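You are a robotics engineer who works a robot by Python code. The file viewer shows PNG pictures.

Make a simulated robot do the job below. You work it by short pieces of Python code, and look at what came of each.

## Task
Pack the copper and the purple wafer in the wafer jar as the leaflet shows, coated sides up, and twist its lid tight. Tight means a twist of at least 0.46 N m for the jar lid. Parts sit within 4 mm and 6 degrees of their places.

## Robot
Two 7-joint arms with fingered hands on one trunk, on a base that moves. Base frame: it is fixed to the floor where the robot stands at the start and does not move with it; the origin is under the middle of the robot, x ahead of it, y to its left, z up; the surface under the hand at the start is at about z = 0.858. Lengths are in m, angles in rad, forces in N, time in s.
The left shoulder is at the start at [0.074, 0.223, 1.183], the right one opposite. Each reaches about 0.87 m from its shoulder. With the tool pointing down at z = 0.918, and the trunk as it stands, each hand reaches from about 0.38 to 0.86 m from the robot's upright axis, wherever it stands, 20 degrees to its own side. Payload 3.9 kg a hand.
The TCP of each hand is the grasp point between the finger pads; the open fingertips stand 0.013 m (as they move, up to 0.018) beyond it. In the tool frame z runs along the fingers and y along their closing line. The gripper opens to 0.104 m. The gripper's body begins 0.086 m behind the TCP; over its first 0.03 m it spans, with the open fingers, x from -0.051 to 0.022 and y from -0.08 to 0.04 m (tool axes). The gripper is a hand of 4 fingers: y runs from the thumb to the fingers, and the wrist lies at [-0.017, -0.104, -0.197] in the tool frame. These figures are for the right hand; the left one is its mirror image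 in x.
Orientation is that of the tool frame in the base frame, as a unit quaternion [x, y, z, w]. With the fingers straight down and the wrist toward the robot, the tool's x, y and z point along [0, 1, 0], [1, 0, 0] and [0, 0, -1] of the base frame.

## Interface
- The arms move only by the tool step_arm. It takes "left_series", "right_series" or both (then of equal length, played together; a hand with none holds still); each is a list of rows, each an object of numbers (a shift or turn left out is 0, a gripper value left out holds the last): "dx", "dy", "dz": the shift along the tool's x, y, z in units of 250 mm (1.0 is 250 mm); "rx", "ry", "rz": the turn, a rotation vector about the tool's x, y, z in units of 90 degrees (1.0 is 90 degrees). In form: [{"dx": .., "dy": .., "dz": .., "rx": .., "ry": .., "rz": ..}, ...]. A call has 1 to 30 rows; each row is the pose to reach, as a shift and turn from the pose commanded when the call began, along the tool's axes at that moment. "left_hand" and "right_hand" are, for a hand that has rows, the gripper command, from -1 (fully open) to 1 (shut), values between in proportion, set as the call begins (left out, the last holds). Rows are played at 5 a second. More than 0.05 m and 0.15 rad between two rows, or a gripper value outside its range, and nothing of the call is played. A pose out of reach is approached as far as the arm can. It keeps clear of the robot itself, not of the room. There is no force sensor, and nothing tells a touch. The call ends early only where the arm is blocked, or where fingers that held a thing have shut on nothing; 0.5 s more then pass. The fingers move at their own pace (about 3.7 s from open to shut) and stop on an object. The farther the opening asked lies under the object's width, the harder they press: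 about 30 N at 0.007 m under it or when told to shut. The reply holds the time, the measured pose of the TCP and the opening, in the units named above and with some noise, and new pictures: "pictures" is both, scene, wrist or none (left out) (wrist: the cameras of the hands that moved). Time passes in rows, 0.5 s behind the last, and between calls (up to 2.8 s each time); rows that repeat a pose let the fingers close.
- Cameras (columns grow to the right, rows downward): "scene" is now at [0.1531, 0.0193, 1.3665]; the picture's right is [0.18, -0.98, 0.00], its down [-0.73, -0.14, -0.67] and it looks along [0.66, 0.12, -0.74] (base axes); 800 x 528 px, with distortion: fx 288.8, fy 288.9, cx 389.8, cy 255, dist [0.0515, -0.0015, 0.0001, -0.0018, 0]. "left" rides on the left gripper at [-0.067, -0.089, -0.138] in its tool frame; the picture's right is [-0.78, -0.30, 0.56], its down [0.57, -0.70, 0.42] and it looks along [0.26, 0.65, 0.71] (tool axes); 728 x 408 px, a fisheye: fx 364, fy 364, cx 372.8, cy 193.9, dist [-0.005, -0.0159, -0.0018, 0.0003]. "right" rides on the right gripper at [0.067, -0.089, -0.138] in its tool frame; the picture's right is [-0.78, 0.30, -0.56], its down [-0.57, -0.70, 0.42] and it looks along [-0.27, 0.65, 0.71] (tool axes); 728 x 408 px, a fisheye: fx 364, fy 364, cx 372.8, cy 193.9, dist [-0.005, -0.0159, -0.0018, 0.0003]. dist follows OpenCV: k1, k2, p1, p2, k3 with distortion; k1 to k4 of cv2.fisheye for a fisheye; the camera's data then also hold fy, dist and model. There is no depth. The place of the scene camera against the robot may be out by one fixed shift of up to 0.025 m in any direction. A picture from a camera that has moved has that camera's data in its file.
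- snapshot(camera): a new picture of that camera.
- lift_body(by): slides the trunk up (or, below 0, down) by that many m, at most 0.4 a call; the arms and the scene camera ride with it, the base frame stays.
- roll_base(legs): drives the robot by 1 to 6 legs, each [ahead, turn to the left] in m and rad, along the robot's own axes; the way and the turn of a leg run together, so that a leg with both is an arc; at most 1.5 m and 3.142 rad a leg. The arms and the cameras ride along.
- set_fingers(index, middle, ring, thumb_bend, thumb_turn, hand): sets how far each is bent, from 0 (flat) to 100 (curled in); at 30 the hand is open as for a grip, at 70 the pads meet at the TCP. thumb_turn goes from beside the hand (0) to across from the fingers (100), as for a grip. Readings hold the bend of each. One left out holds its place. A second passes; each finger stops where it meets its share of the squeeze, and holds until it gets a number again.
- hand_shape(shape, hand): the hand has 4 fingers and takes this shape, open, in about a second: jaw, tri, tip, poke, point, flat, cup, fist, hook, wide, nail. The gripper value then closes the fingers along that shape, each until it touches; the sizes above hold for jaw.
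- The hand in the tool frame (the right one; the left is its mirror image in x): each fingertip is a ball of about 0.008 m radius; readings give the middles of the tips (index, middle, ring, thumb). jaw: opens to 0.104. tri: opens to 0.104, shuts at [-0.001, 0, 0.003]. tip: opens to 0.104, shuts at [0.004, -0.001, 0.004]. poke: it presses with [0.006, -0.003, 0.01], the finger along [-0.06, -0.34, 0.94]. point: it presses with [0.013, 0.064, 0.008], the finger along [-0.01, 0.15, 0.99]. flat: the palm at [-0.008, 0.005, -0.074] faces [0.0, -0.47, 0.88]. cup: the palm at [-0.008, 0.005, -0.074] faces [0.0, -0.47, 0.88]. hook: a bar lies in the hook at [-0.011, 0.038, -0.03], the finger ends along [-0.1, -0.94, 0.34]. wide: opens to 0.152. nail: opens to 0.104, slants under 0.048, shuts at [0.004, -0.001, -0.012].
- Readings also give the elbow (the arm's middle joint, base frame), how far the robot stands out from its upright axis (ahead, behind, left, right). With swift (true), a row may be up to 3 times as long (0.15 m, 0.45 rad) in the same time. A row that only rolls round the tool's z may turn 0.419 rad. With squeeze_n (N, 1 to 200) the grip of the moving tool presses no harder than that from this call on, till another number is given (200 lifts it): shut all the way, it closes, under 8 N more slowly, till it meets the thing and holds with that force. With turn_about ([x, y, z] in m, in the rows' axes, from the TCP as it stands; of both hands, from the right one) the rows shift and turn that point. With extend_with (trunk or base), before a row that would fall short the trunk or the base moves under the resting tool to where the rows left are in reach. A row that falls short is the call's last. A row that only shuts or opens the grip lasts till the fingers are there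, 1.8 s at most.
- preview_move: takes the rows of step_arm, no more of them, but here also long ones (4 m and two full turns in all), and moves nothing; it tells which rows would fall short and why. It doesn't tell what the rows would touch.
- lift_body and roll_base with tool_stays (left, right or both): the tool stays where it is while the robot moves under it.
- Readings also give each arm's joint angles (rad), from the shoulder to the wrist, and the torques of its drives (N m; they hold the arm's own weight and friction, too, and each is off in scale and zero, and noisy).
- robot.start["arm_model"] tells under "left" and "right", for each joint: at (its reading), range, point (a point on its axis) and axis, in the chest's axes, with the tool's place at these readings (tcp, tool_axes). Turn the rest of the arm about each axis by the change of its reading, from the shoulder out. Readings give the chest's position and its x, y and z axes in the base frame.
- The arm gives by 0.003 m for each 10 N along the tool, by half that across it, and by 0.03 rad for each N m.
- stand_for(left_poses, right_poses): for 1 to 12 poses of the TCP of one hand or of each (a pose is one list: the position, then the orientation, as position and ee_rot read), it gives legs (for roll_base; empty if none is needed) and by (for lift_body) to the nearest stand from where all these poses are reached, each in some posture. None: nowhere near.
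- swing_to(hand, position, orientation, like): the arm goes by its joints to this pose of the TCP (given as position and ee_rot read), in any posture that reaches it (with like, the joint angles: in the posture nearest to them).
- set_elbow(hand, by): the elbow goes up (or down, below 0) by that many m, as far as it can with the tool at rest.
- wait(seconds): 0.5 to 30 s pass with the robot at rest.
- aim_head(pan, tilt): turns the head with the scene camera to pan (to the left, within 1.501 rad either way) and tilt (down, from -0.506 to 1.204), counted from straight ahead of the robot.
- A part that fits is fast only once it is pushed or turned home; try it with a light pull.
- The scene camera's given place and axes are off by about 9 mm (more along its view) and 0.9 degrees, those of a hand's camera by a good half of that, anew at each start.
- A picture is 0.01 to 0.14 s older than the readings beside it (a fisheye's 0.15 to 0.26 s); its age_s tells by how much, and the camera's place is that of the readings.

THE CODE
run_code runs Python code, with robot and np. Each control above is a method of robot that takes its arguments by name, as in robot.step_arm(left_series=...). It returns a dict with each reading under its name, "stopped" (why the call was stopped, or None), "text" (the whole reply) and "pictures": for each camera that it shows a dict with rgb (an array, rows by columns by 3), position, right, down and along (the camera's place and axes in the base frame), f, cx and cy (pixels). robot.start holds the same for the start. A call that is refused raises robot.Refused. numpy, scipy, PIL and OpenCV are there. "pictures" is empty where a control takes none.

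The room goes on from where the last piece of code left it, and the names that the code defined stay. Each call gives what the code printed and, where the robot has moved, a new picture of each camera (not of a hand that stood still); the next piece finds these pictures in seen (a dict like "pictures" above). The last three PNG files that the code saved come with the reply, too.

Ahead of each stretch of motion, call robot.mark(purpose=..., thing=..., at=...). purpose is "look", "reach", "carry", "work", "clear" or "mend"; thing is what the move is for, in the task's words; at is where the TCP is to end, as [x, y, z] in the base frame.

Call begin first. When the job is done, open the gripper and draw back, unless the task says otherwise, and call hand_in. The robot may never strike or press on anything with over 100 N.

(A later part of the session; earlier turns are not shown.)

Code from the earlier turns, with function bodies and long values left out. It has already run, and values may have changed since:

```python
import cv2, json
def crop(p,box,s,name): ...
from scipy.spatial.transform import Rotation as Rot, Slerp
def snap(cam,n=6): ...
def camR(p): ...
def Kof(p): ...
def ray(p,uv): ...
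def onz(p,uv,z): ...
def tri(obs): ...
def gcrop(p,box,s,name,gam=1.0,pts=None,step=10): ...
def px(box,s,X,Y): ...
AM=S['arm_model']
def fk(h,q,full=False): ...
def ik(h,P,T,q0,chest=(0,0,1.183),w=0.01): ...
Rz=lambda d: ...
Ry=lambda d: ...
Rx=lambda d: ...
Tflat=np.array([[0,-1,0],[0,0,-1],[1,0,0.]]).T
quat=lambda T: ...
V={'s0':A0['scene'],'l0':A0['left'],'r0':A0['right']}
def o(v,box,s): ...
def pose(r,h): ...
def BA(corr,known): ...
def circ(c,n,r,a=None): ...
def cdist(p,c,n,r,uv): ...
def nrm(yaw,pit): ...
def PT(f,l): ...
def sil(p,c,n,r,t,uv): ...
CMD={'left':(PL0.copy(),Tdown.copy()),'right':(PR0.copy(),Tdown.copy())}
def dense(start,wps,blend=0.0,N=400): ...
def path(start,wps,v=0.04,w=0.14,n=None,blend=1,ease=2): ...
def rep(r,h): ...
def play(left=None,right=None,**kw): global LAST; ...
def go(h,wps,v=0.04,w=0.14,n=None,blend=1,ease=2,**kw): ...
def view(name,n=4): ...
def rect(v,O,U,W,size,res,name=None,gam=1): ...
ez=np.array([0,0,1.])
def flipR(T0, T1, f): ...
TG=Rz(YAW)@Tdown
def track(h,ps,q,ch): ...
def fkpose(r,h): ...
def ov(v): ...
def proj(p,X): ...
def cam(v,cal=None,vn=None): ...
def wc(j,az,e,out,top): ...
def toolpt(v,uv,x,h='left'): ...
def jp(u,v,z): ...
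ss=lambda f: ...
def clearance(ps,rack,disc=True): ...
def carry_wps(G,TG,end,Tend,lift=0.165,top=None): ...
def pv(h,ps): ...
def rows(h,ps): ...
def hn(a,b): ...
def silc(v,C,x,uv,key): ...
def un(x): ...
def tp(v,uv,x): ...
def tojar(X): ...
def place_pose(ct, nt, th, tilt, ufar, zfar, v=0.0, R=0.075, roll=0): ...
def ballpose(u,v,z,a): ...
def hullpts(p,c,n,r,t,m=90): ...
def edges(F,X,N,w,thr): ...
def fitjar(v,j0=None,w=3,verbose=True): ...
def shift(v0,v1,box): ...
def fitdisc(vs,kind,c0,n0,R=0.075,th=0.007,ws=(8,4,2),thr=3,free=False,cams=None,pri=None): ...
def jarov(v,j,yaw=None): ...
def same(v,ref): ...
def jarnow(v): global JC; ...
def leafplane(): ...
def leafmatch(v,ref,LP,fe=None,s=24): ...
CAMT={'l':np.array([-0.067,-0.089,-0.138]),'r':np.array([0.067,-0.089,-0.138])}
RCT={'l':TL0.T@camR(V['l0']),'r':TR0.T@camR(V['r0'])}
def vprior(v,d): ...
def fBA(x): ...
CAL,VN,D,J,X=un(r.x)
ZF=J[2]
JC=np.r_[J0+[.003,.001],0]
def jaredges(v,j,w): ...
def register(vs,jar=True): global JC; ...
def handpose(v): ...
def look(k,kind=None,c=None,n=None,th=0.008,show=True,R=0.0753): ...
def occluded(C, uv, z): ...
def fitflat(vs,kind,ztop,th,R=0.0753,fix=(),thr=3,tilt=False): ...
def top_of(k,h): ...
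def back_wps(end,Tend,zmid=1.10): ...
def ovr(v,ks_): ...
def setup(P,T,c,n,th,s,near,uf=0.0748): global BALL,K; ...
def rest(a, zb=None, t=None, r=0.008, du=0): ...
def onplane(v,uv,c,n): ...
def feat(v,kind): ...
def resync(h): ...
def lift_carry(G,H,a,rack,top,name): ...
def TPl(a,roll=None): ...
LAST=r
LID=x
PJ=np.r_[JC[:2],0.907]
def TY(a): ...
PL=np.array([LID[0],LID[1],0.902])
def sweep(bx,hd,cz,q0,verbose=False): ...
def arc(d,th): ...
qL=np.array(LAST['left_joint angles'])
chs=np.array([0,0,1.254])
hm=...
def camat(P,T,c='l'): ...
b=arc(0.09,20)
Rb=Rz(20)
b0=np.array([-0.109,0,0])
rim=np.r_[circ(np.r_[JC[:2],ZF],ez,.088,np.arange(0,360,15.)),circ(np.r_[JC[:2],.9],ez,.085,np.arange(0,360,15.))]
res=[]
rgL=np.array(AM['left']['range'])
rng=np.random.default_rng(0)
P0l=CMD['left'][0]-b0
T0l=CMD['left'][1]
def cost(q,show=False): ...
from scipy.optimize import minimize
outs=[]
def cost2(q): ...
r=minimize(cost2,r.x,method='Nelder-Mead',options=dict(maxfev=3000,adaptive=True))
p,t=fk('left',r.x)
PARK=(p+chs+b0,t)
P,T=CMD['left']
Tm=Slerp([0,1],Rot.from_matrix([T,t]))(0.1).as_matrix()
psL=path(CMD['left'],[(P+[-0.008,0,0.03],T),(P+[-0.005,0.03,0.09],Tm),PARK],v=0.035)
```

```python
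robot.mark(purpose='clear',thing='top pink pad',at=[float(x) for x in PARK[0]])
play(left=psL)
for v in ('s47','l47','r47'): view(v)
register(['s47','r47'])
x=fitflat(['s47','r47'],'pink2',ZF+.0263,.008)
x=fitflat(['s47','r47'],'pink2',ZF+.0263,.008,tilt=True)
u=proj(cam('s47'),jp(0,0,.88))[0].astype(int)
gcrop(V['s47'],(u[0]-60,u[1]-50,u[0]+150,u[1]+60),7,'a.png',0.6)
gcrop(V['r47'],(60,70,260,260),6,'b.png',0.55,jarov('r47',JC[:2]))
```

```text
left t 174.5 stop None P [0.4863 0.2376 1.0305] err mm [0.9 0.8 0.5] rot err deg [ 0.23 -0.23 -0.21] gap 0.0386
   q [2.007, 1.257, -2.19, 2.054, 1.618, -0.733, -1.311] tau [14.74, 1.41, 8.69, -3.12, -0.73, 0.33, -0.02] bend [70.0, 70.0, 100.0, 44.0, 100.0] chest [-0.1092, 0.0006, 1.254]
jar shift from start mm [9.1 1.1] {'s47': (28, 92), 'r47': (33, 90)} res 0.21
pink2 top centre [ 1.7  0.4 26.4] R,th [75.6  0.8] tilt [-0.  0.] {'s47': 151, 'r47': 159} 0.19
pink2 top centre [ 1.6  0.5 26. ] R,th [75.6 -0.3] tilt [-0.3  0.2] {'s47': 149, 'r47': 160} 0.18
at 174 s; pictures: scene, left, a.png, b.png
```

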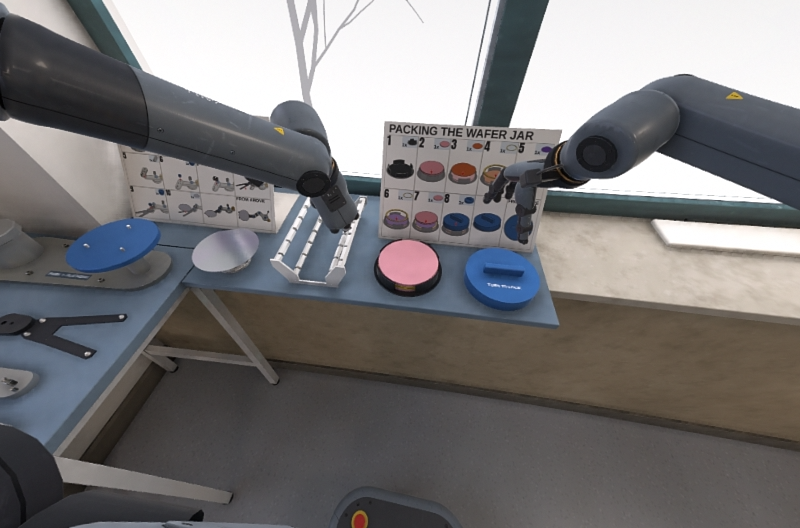

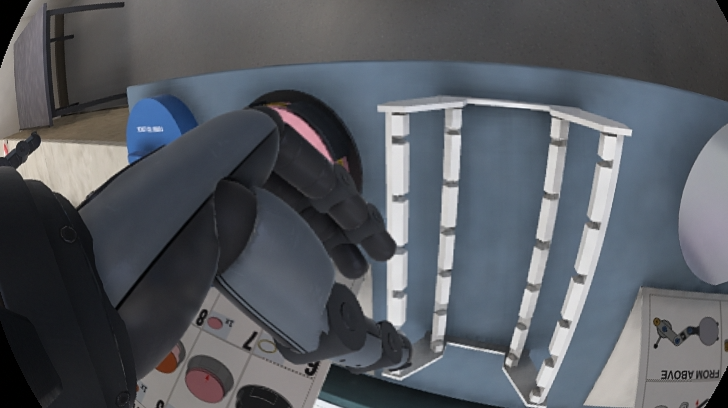

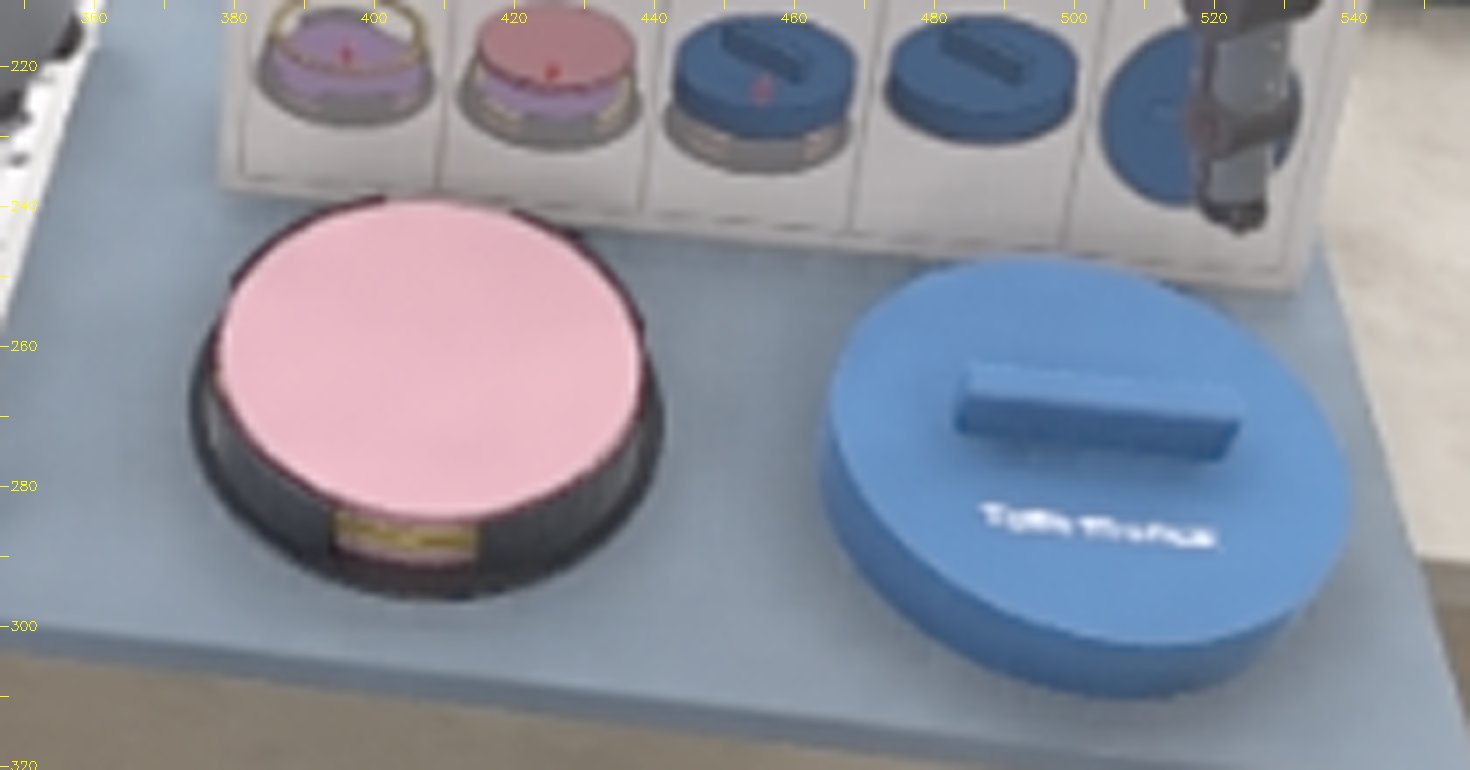

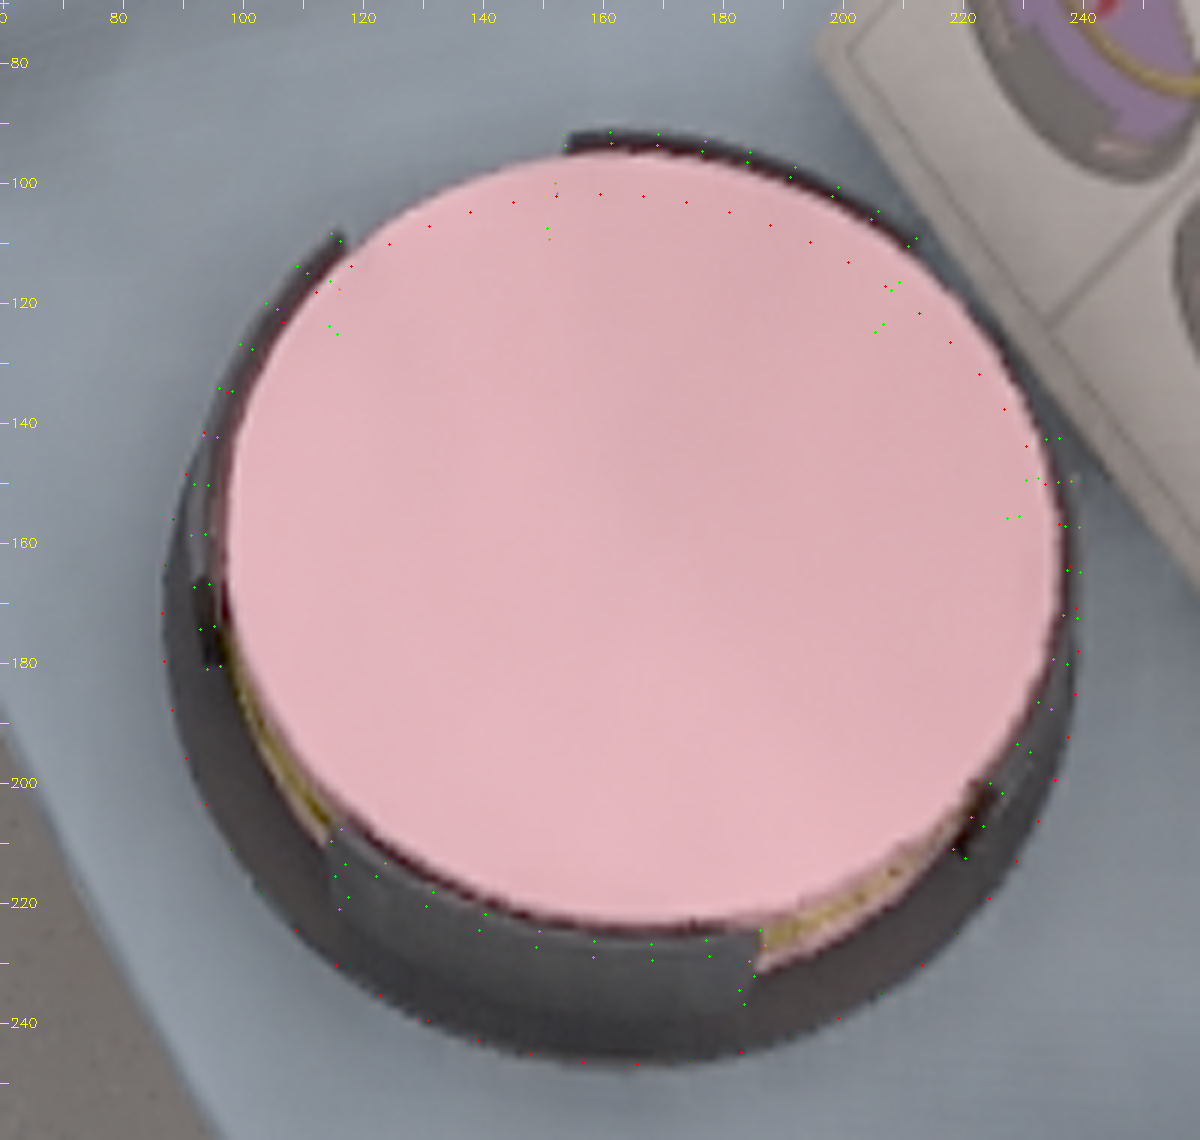

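```python
def topre(P,T,d,hd):
    b=arc(d,hd); Rb=Rz(hd); return (Rb.T@(P-b)+b0,Rb.T@T)
def twistplan(a0,a1):
    return [CMD['right'],(PL,TG),(PL+[0,0,.06],TG),(PJ+[0,0,.05],TY(a0)),(PJ,TY(a0))]+[(PJ,TY(a)) for a in np.linspace(a0,a1,24)[1:]]
for d,hd in [(0.07,20),(0.09,20),(0.11,15),(0.11,20),(0.14,10),(0.14,15)]:
    print(d,hd,end=' ')
    try: pv('right',[topre(*p,d,hd) for p in twistplan(25,-320)])
    except Exception as e: print(e)
gcrop(V['r47'],(280,130,430,270),8,'a.png',0.5)
lidc=np.array([LID[0],LID[1],LID[2]])
def handlepts(c,yaw,L=.09,W=.014,H=.02,n=ez):
    a=Rz(yaw)@np.array([1.,0,0]); a=a-n*(a@n); a/=np.linalg.norm(a); bb=np.cross(n,a)
    return np.array([c+a*W/2*i+bb*L/2*j+n*H*k for i in(-1,1) for j in np.linspace(-1,1,11) for k in (0,1)])
gcrop(V['r47'],(200,250,400,408),6,'b.png',0.6,[(proj(cam('r47'),handlepts(lidc,2.4)),(255,0,0)),(proj(cam('r47'),circ(lidc,ez,LID[3],np.arange(0,360,5.))),(255,255,0))])
gcrop(V['s47'],(455,240,545,320),12,'c.png',0.8,[(proj(cam('s47'),handlepts(lidc,2.4)),(255,0,0)),(proj(cam('s47'),circ(lidc,ez,LID[3],np.arange(0,360,5.))),(255,255,0))])
```

```text
0.07 20 every row is in reach
0.09 20 every row is in reach
0.11 15 every row is in reach
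0.11 20 every row is in reach
0.14 10 every row is in reach
0.14 15 every row is in reach
at 174 s; pictures: scene, a.png, b.png, c.png
```

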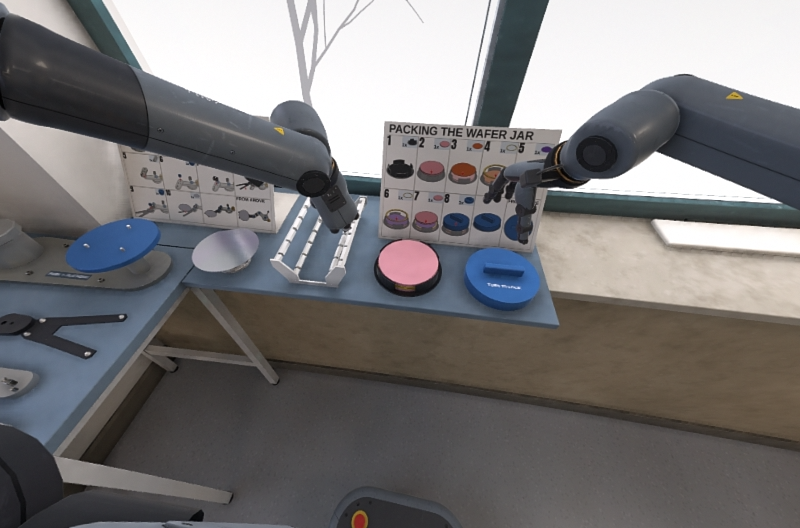

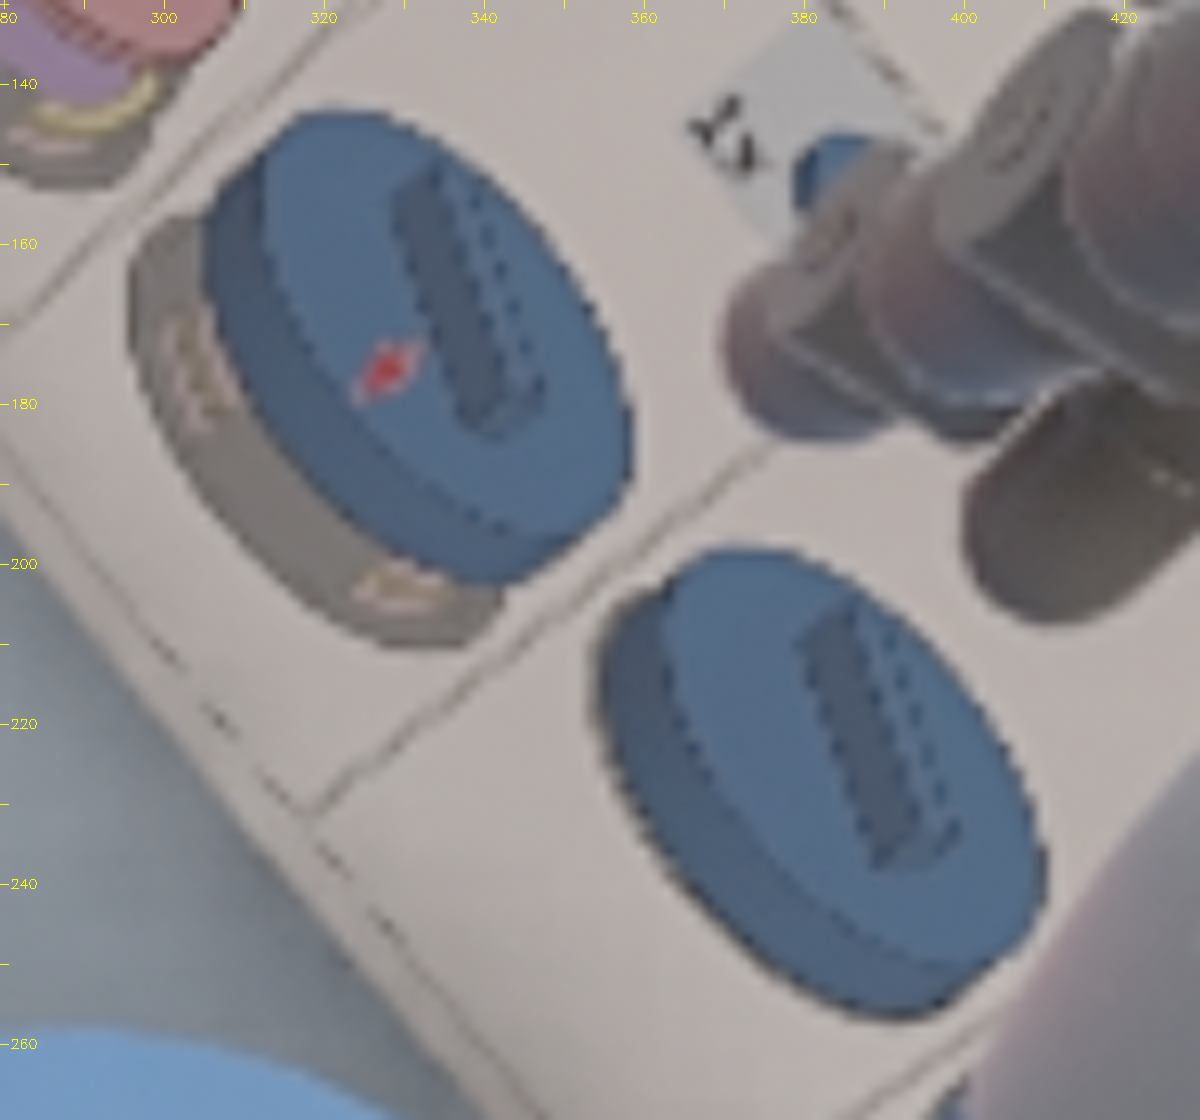

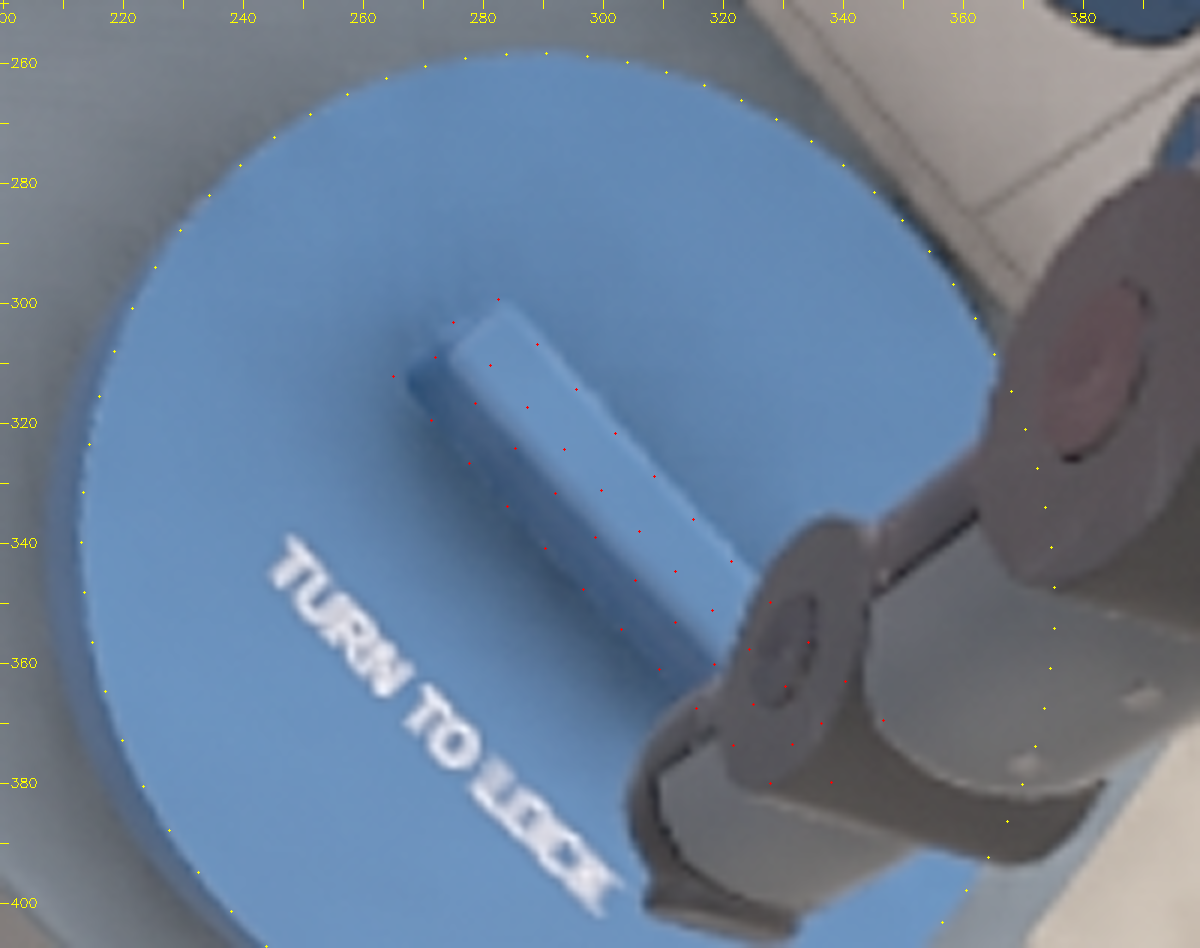

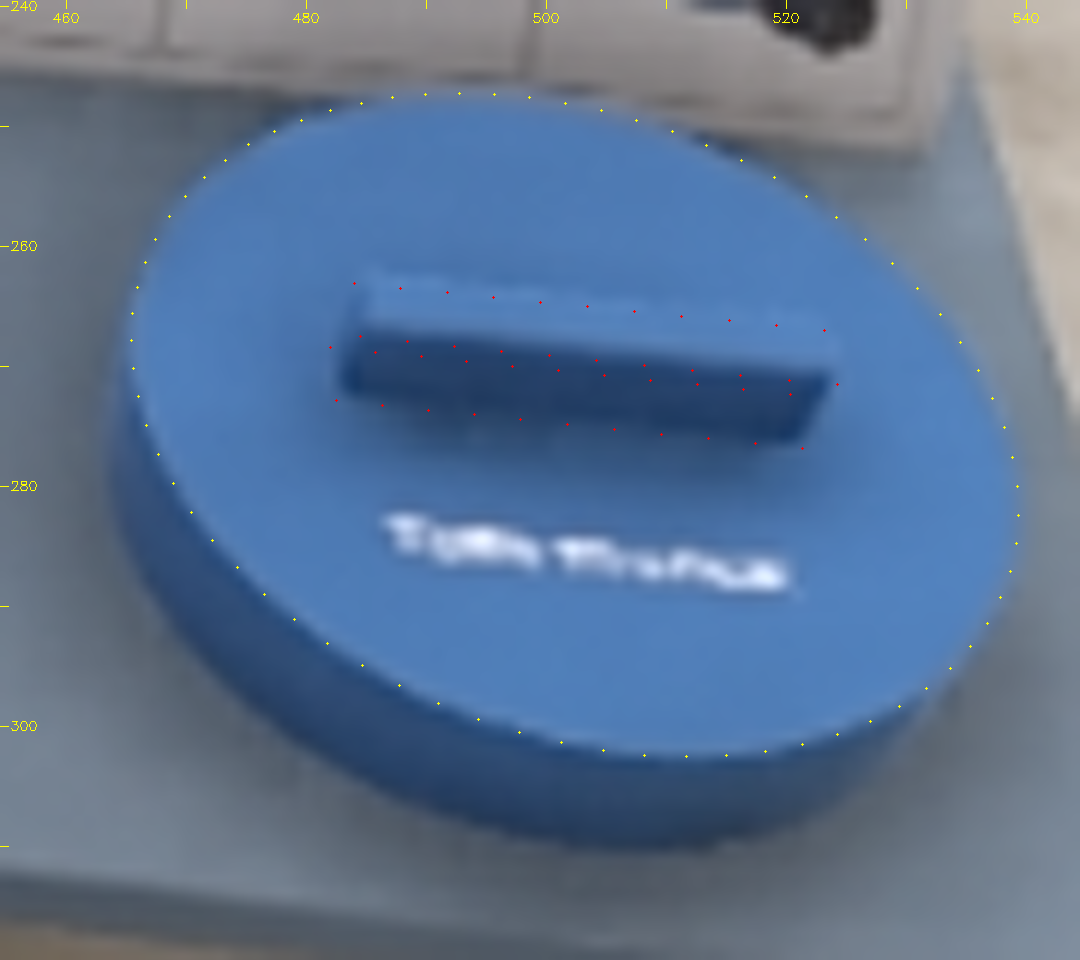

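```python
robot.mark(purpose='reach',thing='jar lid',at=[float(x) for x in PL])
LAST=robot.roll_base(legs=[[0.10,0.335]],tool_stays='right')
print(LAST['text'])
print(fkpose(LAST,'right'),CMD['right'])
```

```text
clock: 178.4
left_position: [0.4718, 0.4345, 1.0327]
left_ee_rot: [0.898, -0.177, 0.22, -0.337]
left_finger_gap: 0.0386
left_shape: fingers
left_bend: [70.0, 70.0, 100.0, 44.0, 100.0]
left_fingertips: [[-0.0071, 0.008, 0.0041], [0.0101, 0.0081, 0.0043], [0.0302, -0.0046, -0.0642], [0.0047, -0.0439, 0.0032]]
left_joint angles: [1.993, 1.262, -2.169, 2.054, 1.614, -0.747, -1.307]
left_joint torques: [15.53, 1.98, 8.53, -2.46, -0.74, 0.29, -0.1]
left_elbow: [0.1027, 0.4884, 1.4057]
right_position: [0.4882, -0.1159, 1.0752]
right_ee_rot: [0.557, 0.83, -0.001, 0.002]
right_finger_gap: 0.1037
right_shape: jaw
right_bend: [30.0, 30.0, 30.0, 30.0, 98.0]
right_fingertips: [[0.011, 0.0592, 0.0033], [-0.0114, 0.0596, 0.0039], [-0.0353, 0.0601, 0.0], [0.0, -0.0599, 0.0016]]
right_joint angles: [0.871, 2.147, -0.965, 2.327, -1.613, 0.686, -2.503]
right_joint torques: [6.55, 6.76, 8.33, -2.06, 0.42, -0.69, 0.13]
right_elbow: [0.1936, -0.4199, 1.3917]
trunk travel left (down, up): [-0.707, 0.233]
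robot x, y, heading: [-0.0112, 0.0168, 0.331]
stands out: [0.632, 0.238, 0.489, 0.556]
chest position: [-0.0124, 0.0158, 1.2545]
chest axes: [[0.945, 0.327, 0.0001], [-0.327, 0.945, 0.0001], [-0.0001, -0.0001, 1.0]]
head pan, tilt: [0.183, 0.831]
(array([ 0.4891, -0.1164,  1.0763]), array([[-0.3785,  0.9256,  0.0029],
       [ 0.9256,  0.3785, -0.0045],
       [-0.0052,  0.001 , -1.    ]])) (array([ 0.4908, -0.1152,  1.075 ]), array([[-0.3746,  0.9272,  0.    ],
       [ 0.9272,  0.3746,  0.    ],
       [ 0.    ,  0.    , -1.    ]]))
at 178 s; pictures: scene, left
```

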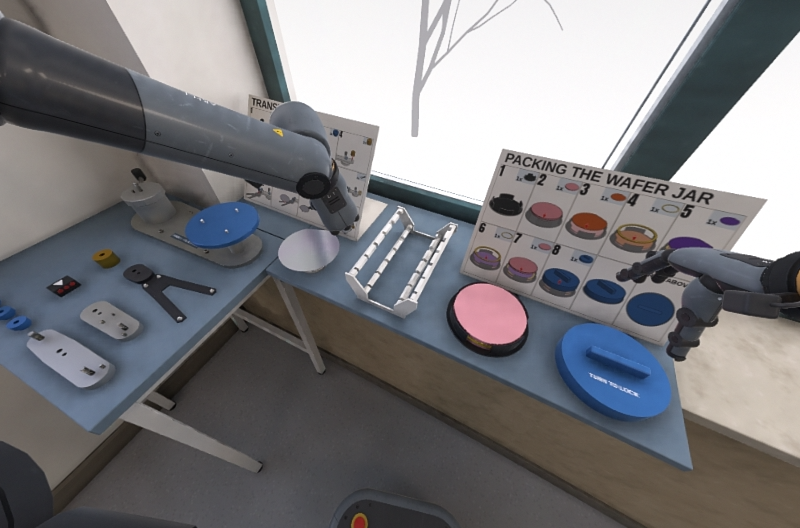

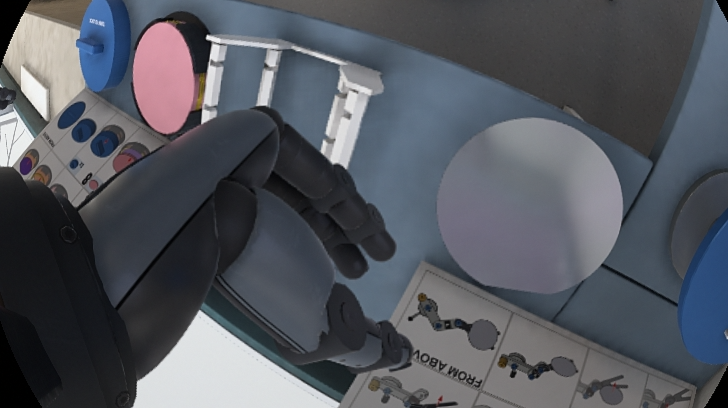

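```python
def avgread(n=12):
    rs=[robot.snapshot(camera='right') for i in range(n)]
    out={}
    for k in rs[0]:
        try: out[k]=np.mean([np.array(r[k],float) for r in rs],0); out[k+'_sd']=np.std([np.array(r[k],float) for r in rs],0)
        except Exception: pass
    return out
A=avgread(8)
for k in A:
    if k.startswith('right') or k.startswith('clock'): print(k,A[k])
for v in ('s48','l48','r48'): view(v)
register(['s48','r48'])
P,T=handpose('r48'); print(P,VN['s48'],VN['r48'],VN['r47'])
x=fitflat(['s48','r48'],'pink2',ZF+.0263,.001)
c,n=fitdisc(['s48','r48'],'blue',lidc-ez*LID[4]/2,ez,R=LID[3],th=LID[4],ws=(4,3,2)); print(c,lidc-ez*LID[4]/2)
```

```text
jar shift from start mm [9. 1.] {'s48': (30, 95), 'r48': (32, 90)} res 0.22
r48 true-cmd mm [-2.5 -1.3 -0.4] deg [-0.39 -0.19  0.26]
[ 0.4883 -0.1165  1.0746] [ 0.0048 -0.0023 -0.0028  0.     -0.0008  0.0037] [-0.001   0.0022 -0.002  -0.0003  0.0005  0.0005] [-0.0001  0.0023  0.0001  0.      0.0004 -0.0003]
pink2 top centre [ 1.5  0.3 26.8] R,th [75.6  1. ] tilt [-0.  0.] {'s48': 155, 'r48': 158} 0.2
['s48', 'r48'] c [  -8.9 -227.6   12.8] tilt,roll [ 0.  -0.2] R,th [0.0852 0.0317] {'s48': 90, 'r48': 56} 0.14
[ 0.5113 -0.1622  0.8711] [ 0.5117 -0.1623  0.8707]
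at 178 s; pictures: none, as the robot has not moved
```

```python
r=robot.snapshot(camera='right'); print(r.keys(), r['text'][:300])
resync('right'); resync('left'); print(CMD['right'])
PL=np.array([0.5115,-0.1622,0.9025])
ps=path(CMD['right'],[(PL+[0,0,0.06],TG),(PL+[0,0,0.012],TG)],v=0.035); print(len(ps)); pv('right',ps)
pv('right',twistplan(25,-320)[1:])
pv('right',twistplan(40,-330)[1:])
```

```text
dict_keys(['stopped', 'text', 'taken', 'pictures']) taken
reading-fk [-0.9  0.5 -1.1]
reading-fk [-0.3  0.2 -1. ]
(array([ 0.4882, -0.1159,  1.0752]), array([[-0.3787,  0.9255,  0.0026],
       [ 0.9255,  0.3787, -0.0042],
       [-0.0048,  0.0008, -1.    ]]))
7
every row is in reach
every row is in reach
right hand would fall short: row 27 (row 27: joint 5, 7 at its end (1 is at the shoulder); short by 0.001 m and 0.087 rad; another posture of the arm reaches the last pose; with extend_with the robot looks for a place from which the rows are in reach)
at 178 s; pictures: scene
```

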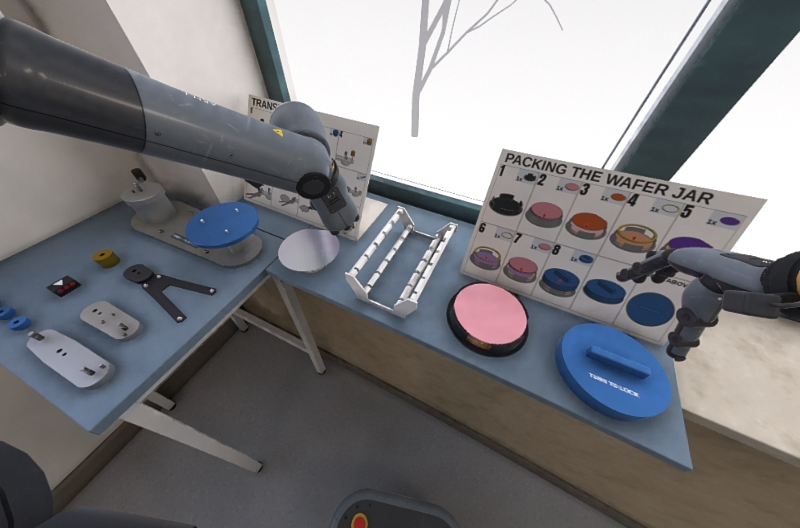

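```python
PL=np.array([0.5115,-0.1622,0.9045])+0.005*TG[:,0]
robot.mark(purpose='reach',thing='jar lid',at=[float(x) for x in PL])
ps=path(CMD['right'],[(PL+[0,0,0.06],TG),(PL+[0,0,0.005],TG)],v=0.025,ease=3)
r=play(right=ps,right_hand=0.3,squeeze_n=200)
print(r['right_fingertips'])
def lidlook(k,c,n=ez,vs='sr',show=True,ws=(6,3,2),jar=True):
    for a in 'slr': view(a+k)
    register([a+k for a in 'sr'],jar=jar); P,T=handpose('r'+k)
    c,n=fitdisc([a+k for a in vs],'blue',c-n*LID[4]/2,n,R=LID[3],th=LID[4],ws=ws); c=c+n*LID[4]/2
    print('lid top',c,'in tool',(T.T@(c-P)*1000).round(1),(T.T@n).round(4))
    return P,T,c,n
P,T,c,n=lidlook('49',lidc)
tips=P+np.array(r['right_fingertips'])@T.T; print('tips rel lid',(((tips-c)@Rz(2.4))*1000).round(1))
gcrop(V['r49'],(160,120,600,408),3,'a.png',0.7,[(proj(cam('r49'),handlepts(c,2.4,.085,.012,.022)),(255,0,0)),(proj(cam('r49'),circ(c,n,LID[3],np.arange(0,360,3.))),(255,255,0))])
```

```text
right t 181.1 stop None P [ 0.5104 -0.1586  0.908 ] err mm [-0.9 -1.4 -1.5] rot err deg [-0.09  0.24  0.03] gap 0.0376
   q [0.627, 1.773, -1.073, 2.206, -2.405, 0.815, -1.733] tau [7.3, 10.22, 8.64, 0.66, 0.13, -0.26, -0.02] bend [56.0, 56.0, 56.0, 55.0, 100.0] chest [-0.0121, 0.0158, 1.2545]
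[[0.0098, 0.0267, 0.0038], [-0.0109, 0.0256, 0.0044], [-0.0321, 0.0263, 0.0013], [0.0, -0.0274, 0.0029]]
jar shift from start mm [9.  0.9] {'s49': (30, 95), 'r49': (7, 57)} res 0.19
r49 true-cmd mm [-1.9 -1.6 -2.8] deg [-0.16  0.53 -0.11]
['s49', 'r49'] c [  -9.1 -227.4   13.1] tilt,roll [ 0.3 -0. ] R,th [0.0852 0.0317] {'s49': 75, 'r49': 51} 0.17
lid top [ 0.5113 -0.1621  0.8873] in tool [-3.3  1.9 19.4] [-0.0026 -0.0039 -1.    ]
tips rel lid [[ 25.   13.1  15.4]
 [ 23.8  -7.6  14.8]
 [ 24.5 -28.8  18. ]
 [-29.1   3.4  16.8]]
at 181 s; pictures: scene, right, a.png
```

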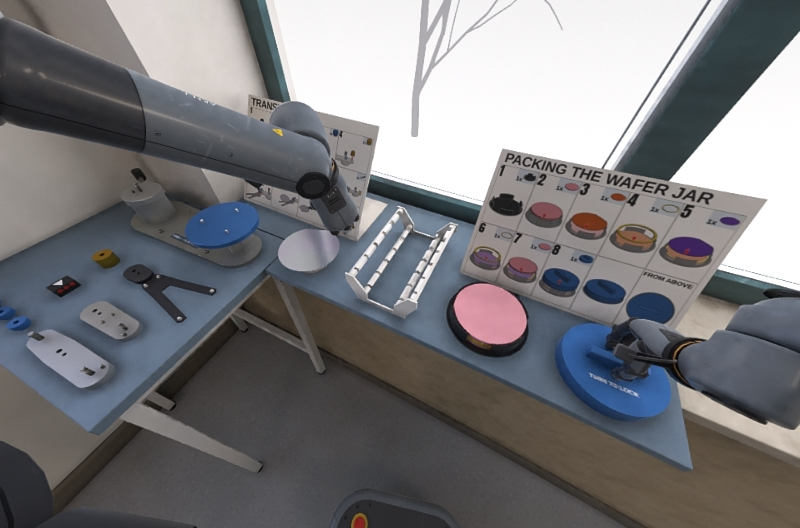

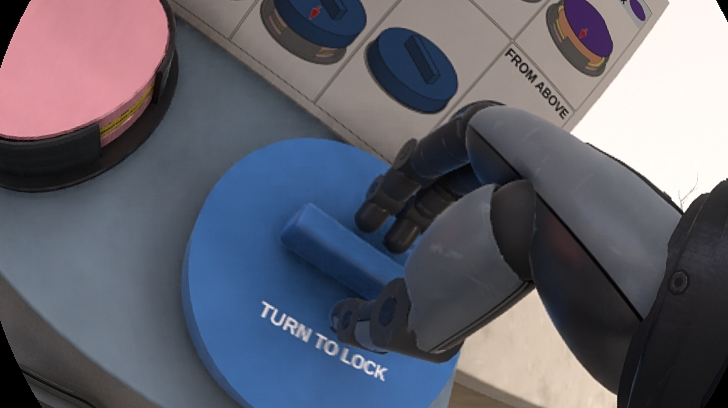

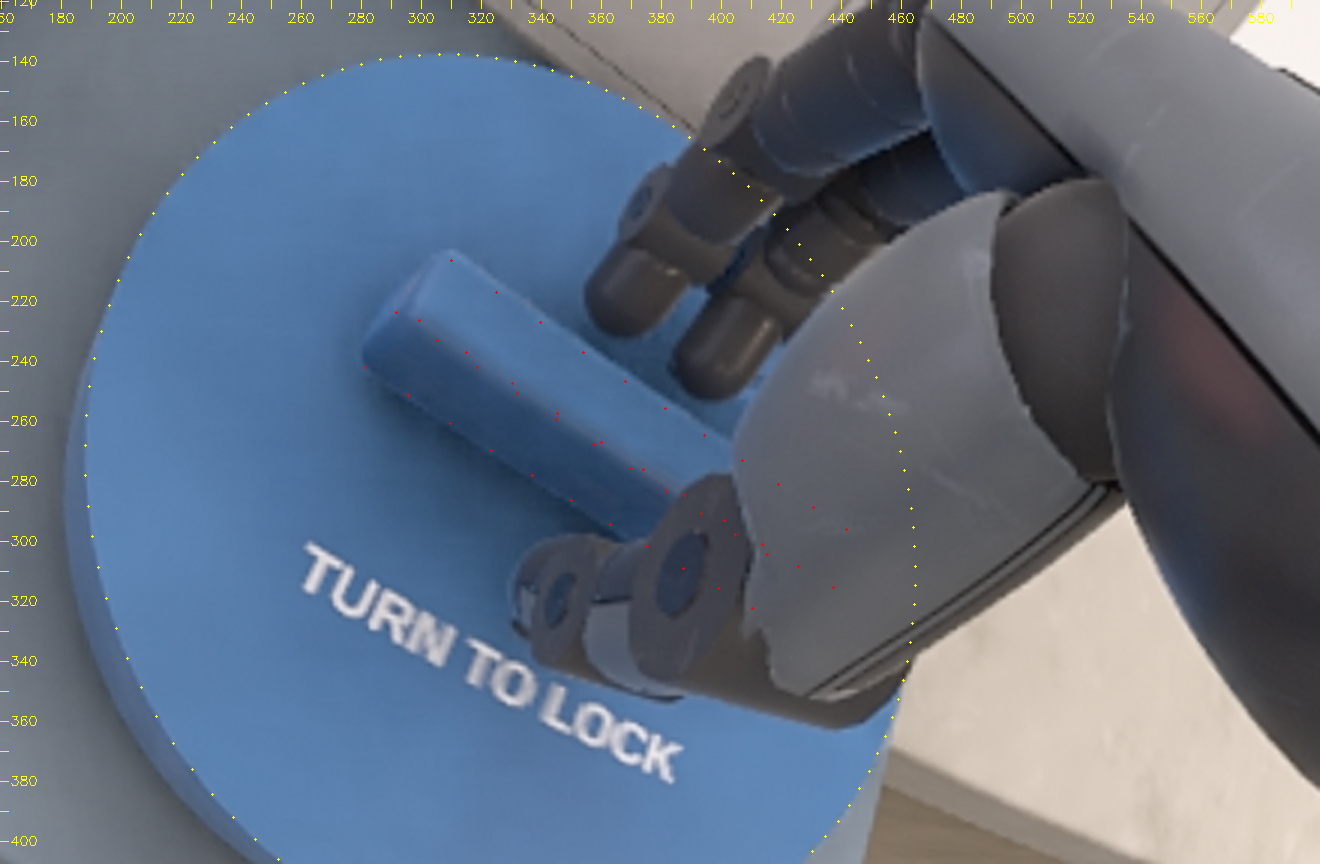

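```python
PG=CMD['right'][0]+[0.0022,0.0005,-0.0042]
r=play(right=path(CMD['right'],[(PG,TG)],n=2)+[(PG,TG)]*5,right_hand=1,squeeze_n=200)
print(r['right_fingertips'])
P,T,c,n=lidlook('50',c)
tips=P+np.array(r['right_fingertips'])@T.T; print('tips rel lid',(((tips-c)@Rz(2.4))*1000).round(1))
gcrop(V['r50'],(160,120,600,408),3,'a.png',0.7,[(proj(cam('r50'),handlepts(c,2.4,.085,.012,.022)),(255,0,0)),(proj(cam('r50'),circ(c,n,LID[3],np.arange(0,360,3.))),(255,255,0))])
```

```text
right t 183.0 stop None P [ 0.514  -0.1573  0.903 ] err mm [ 0.5 -0.6 -2.3] rot err deg [-0.24  0.08 -0.13] gap 0.0118
   q [0.625, 1.758, -1.075, 2.194, -2.416, 0.819, -1.731] tau [7.47, 8.9, 8.3, 0.78, 0.0, -0.31, 0.11] bend [69.0, 69.0, 69.0, 63.0, 100.0] chest [-0.012, 0.0158, 1.2545]
[[0.0072, 0.0089, 0.0041], [-0.0115, 0.0105, 0.0027], [-0.0302, 0.0115, -0.0003], [0.0004, -0.0163, 0.0017]]
jar shift from start mm [9.2 0.9] {'s50': (30, 95), 'r50': (7, 56)} res 0.19
r50 true-cmd mm [-0.  -1.1 -2.2] deg [-0.31  0.14 -0.19]
['s50', 'r50'] c [ -10.7 -227.4   13.1] tilt,roll [ 0.6 -0.3] R,th [0.0852 0.0317] {'s50': 76, 'r50': 51} 0.2
lid top [ 0.5099 -0.1623  0.8872] in tool [-4.2 -3.7 15.9] [-0.0105  0.0086 -0.9999]
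tips rel lid [[ 12.6  11.4  11.7]
 [ 14.2  -7.3  13.2]
 [ 15.1 -25.9  16.3]
 [-12.6   4.7  14.2]]
at 183 s; pictures: scene, right, a.png
```

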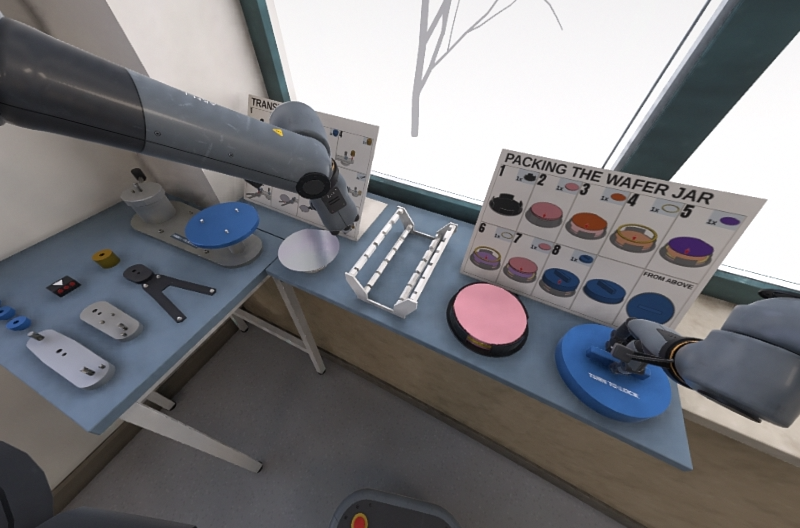

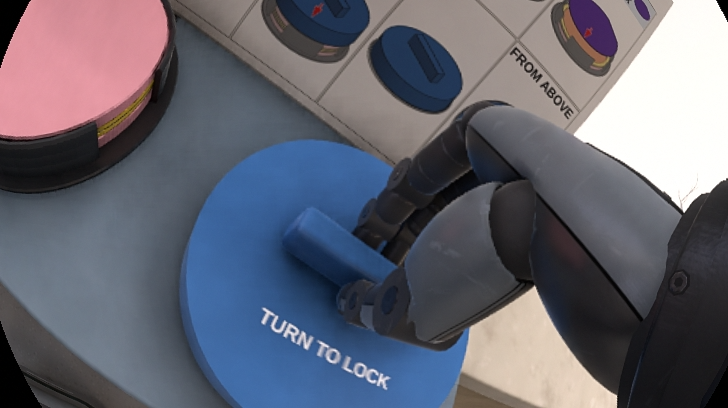

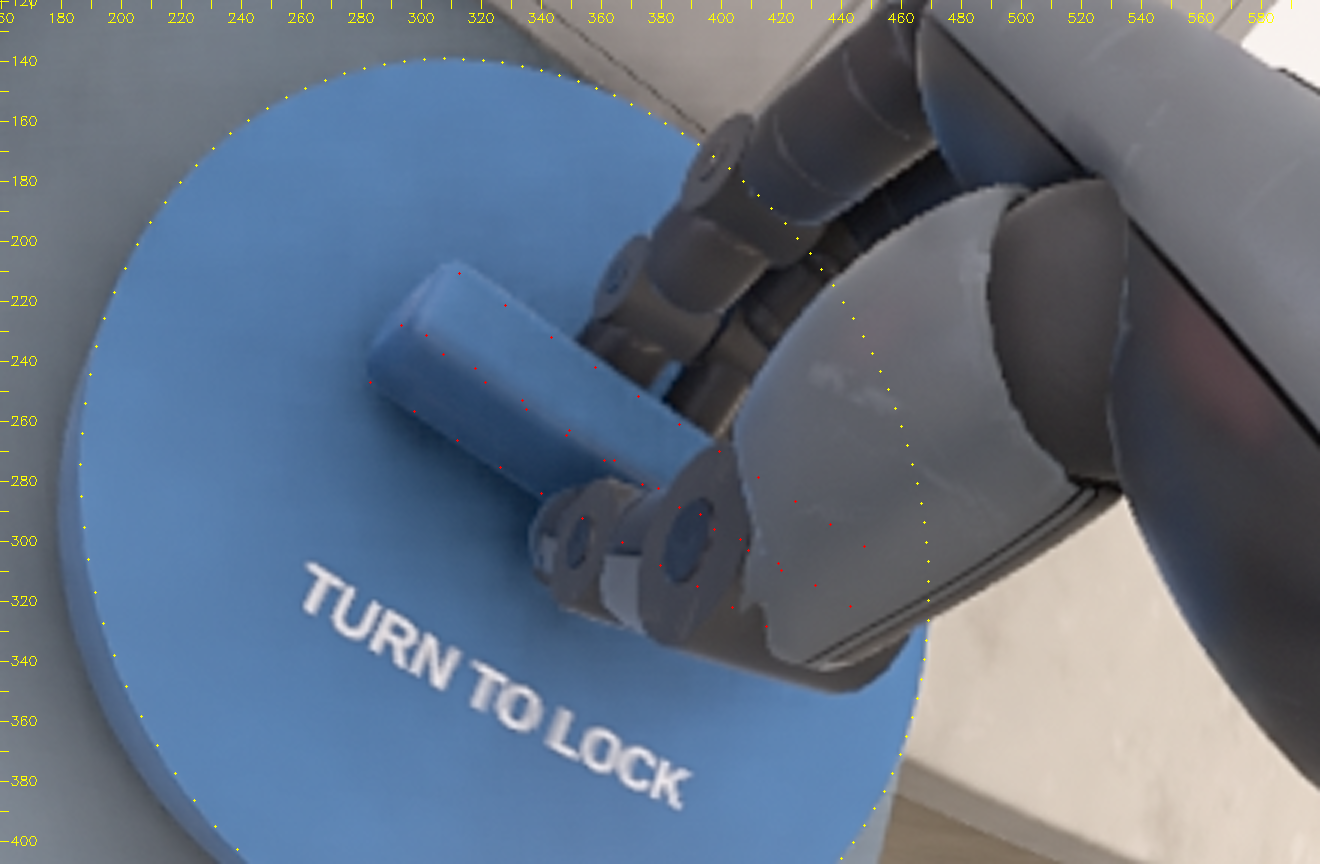

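```python
cT=T.T@(c-P); nT=T.T@n
T1=TY(35); ctar=np.r_[JC[:2],0.8865+LID[4]+0.008]
P1=ctar-T1@cT+[0,0.0007,0.002]
robot.mark(purpose='carry',thing='jar lid',at=[float(x) for x in P1-[0,0,0.033]])
P0=CMD['right'][0]
ps=path(CMD['right'],[(P0+[-0.002,0.004,0.03],TG),(P0+[-0.004,0.05,0.062],TY(10)),(P1+[-0.002,-0.03,0.022],TY(31)),(P1,T1)],v=0.022,w=0.1,ease=4); print(len(ps)); pv('right',ps)
r=play(right=ps)
print(r['right_fingertips'])
P,T=pose(r,'right')
P,T,c,n=lidlook('51',P+T@cT,T@nT,jar=False,ws=(8,4,2))
def lidshow(k,c,n):
    ov=lambda v:[(proj(cam(v),circ(c,n,LID[3],np.arange(0,360,4.))),(255,255,0)),(proj(cam(v),circ(c-n*LID[4],n,LID[3],np.arange(0,360,4.))),(0,255,255)),jarov(v,JC[:2])[1]]
    gcrop(V['r'+k],(140,100,560,408),3,'a.png',0.6,ov('r'+k))
    gcrop(V['s'+k],(430,250,550,365),9,'b.png',0.6,ov('s'+k))
    gcrop(V['l'+k],(80,0,230,150),7,'c.png',0.6)
lidshow('51',c,n)
```

```text
17
every row is in reach
right t 186.8 stop None P [0.5127 0.0701 0.9435] err mm [ 0.4 -1.6 -0.6] rot err deg [ 0.1  -0.05 -0.18] gap 0.0085
   q [0.923, 1.208, -1.079, 2.007, -2.26, 0.976, -2.253] tau [12.29, 6.52, 10.63, 2.27, 0.26, -0.83, 0.04] bend [68.0, 69.0, 69.0, 63.0, 100.0] chest [-0.0119, 0.0161, 1.2544]
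[[0.0072, 0.0089, 0.0041], [-0.0115, 0.0105, 0.0027], [-0.0302, 0.0099, 0.0007], [0.0004, -0.0163, 0.0017]]
jar shift from start mm [9.2 0.9] {'s51': (6, 0), 'r51': (8, 0)} res 0.29
r51 true-cmd mm [ 1.4 -1.7 -0.7] deg [ 0.16 -0.14 -0.34]
['s51', 'r51'] c [ 0.5  0.6 51.4] tilt,roll [-1.9  0.5] R,th [0.0852 0.0317] {'s51': 74, 'r51': 51} 0.33
lid top [0.5117 0.0662 0.9256] in tool [-2.  -3.9 17.9] [ 0.0264 -0.02   -0.9995]
at 187 s; pictures: scene, right, a.png, b.png, c.png
```

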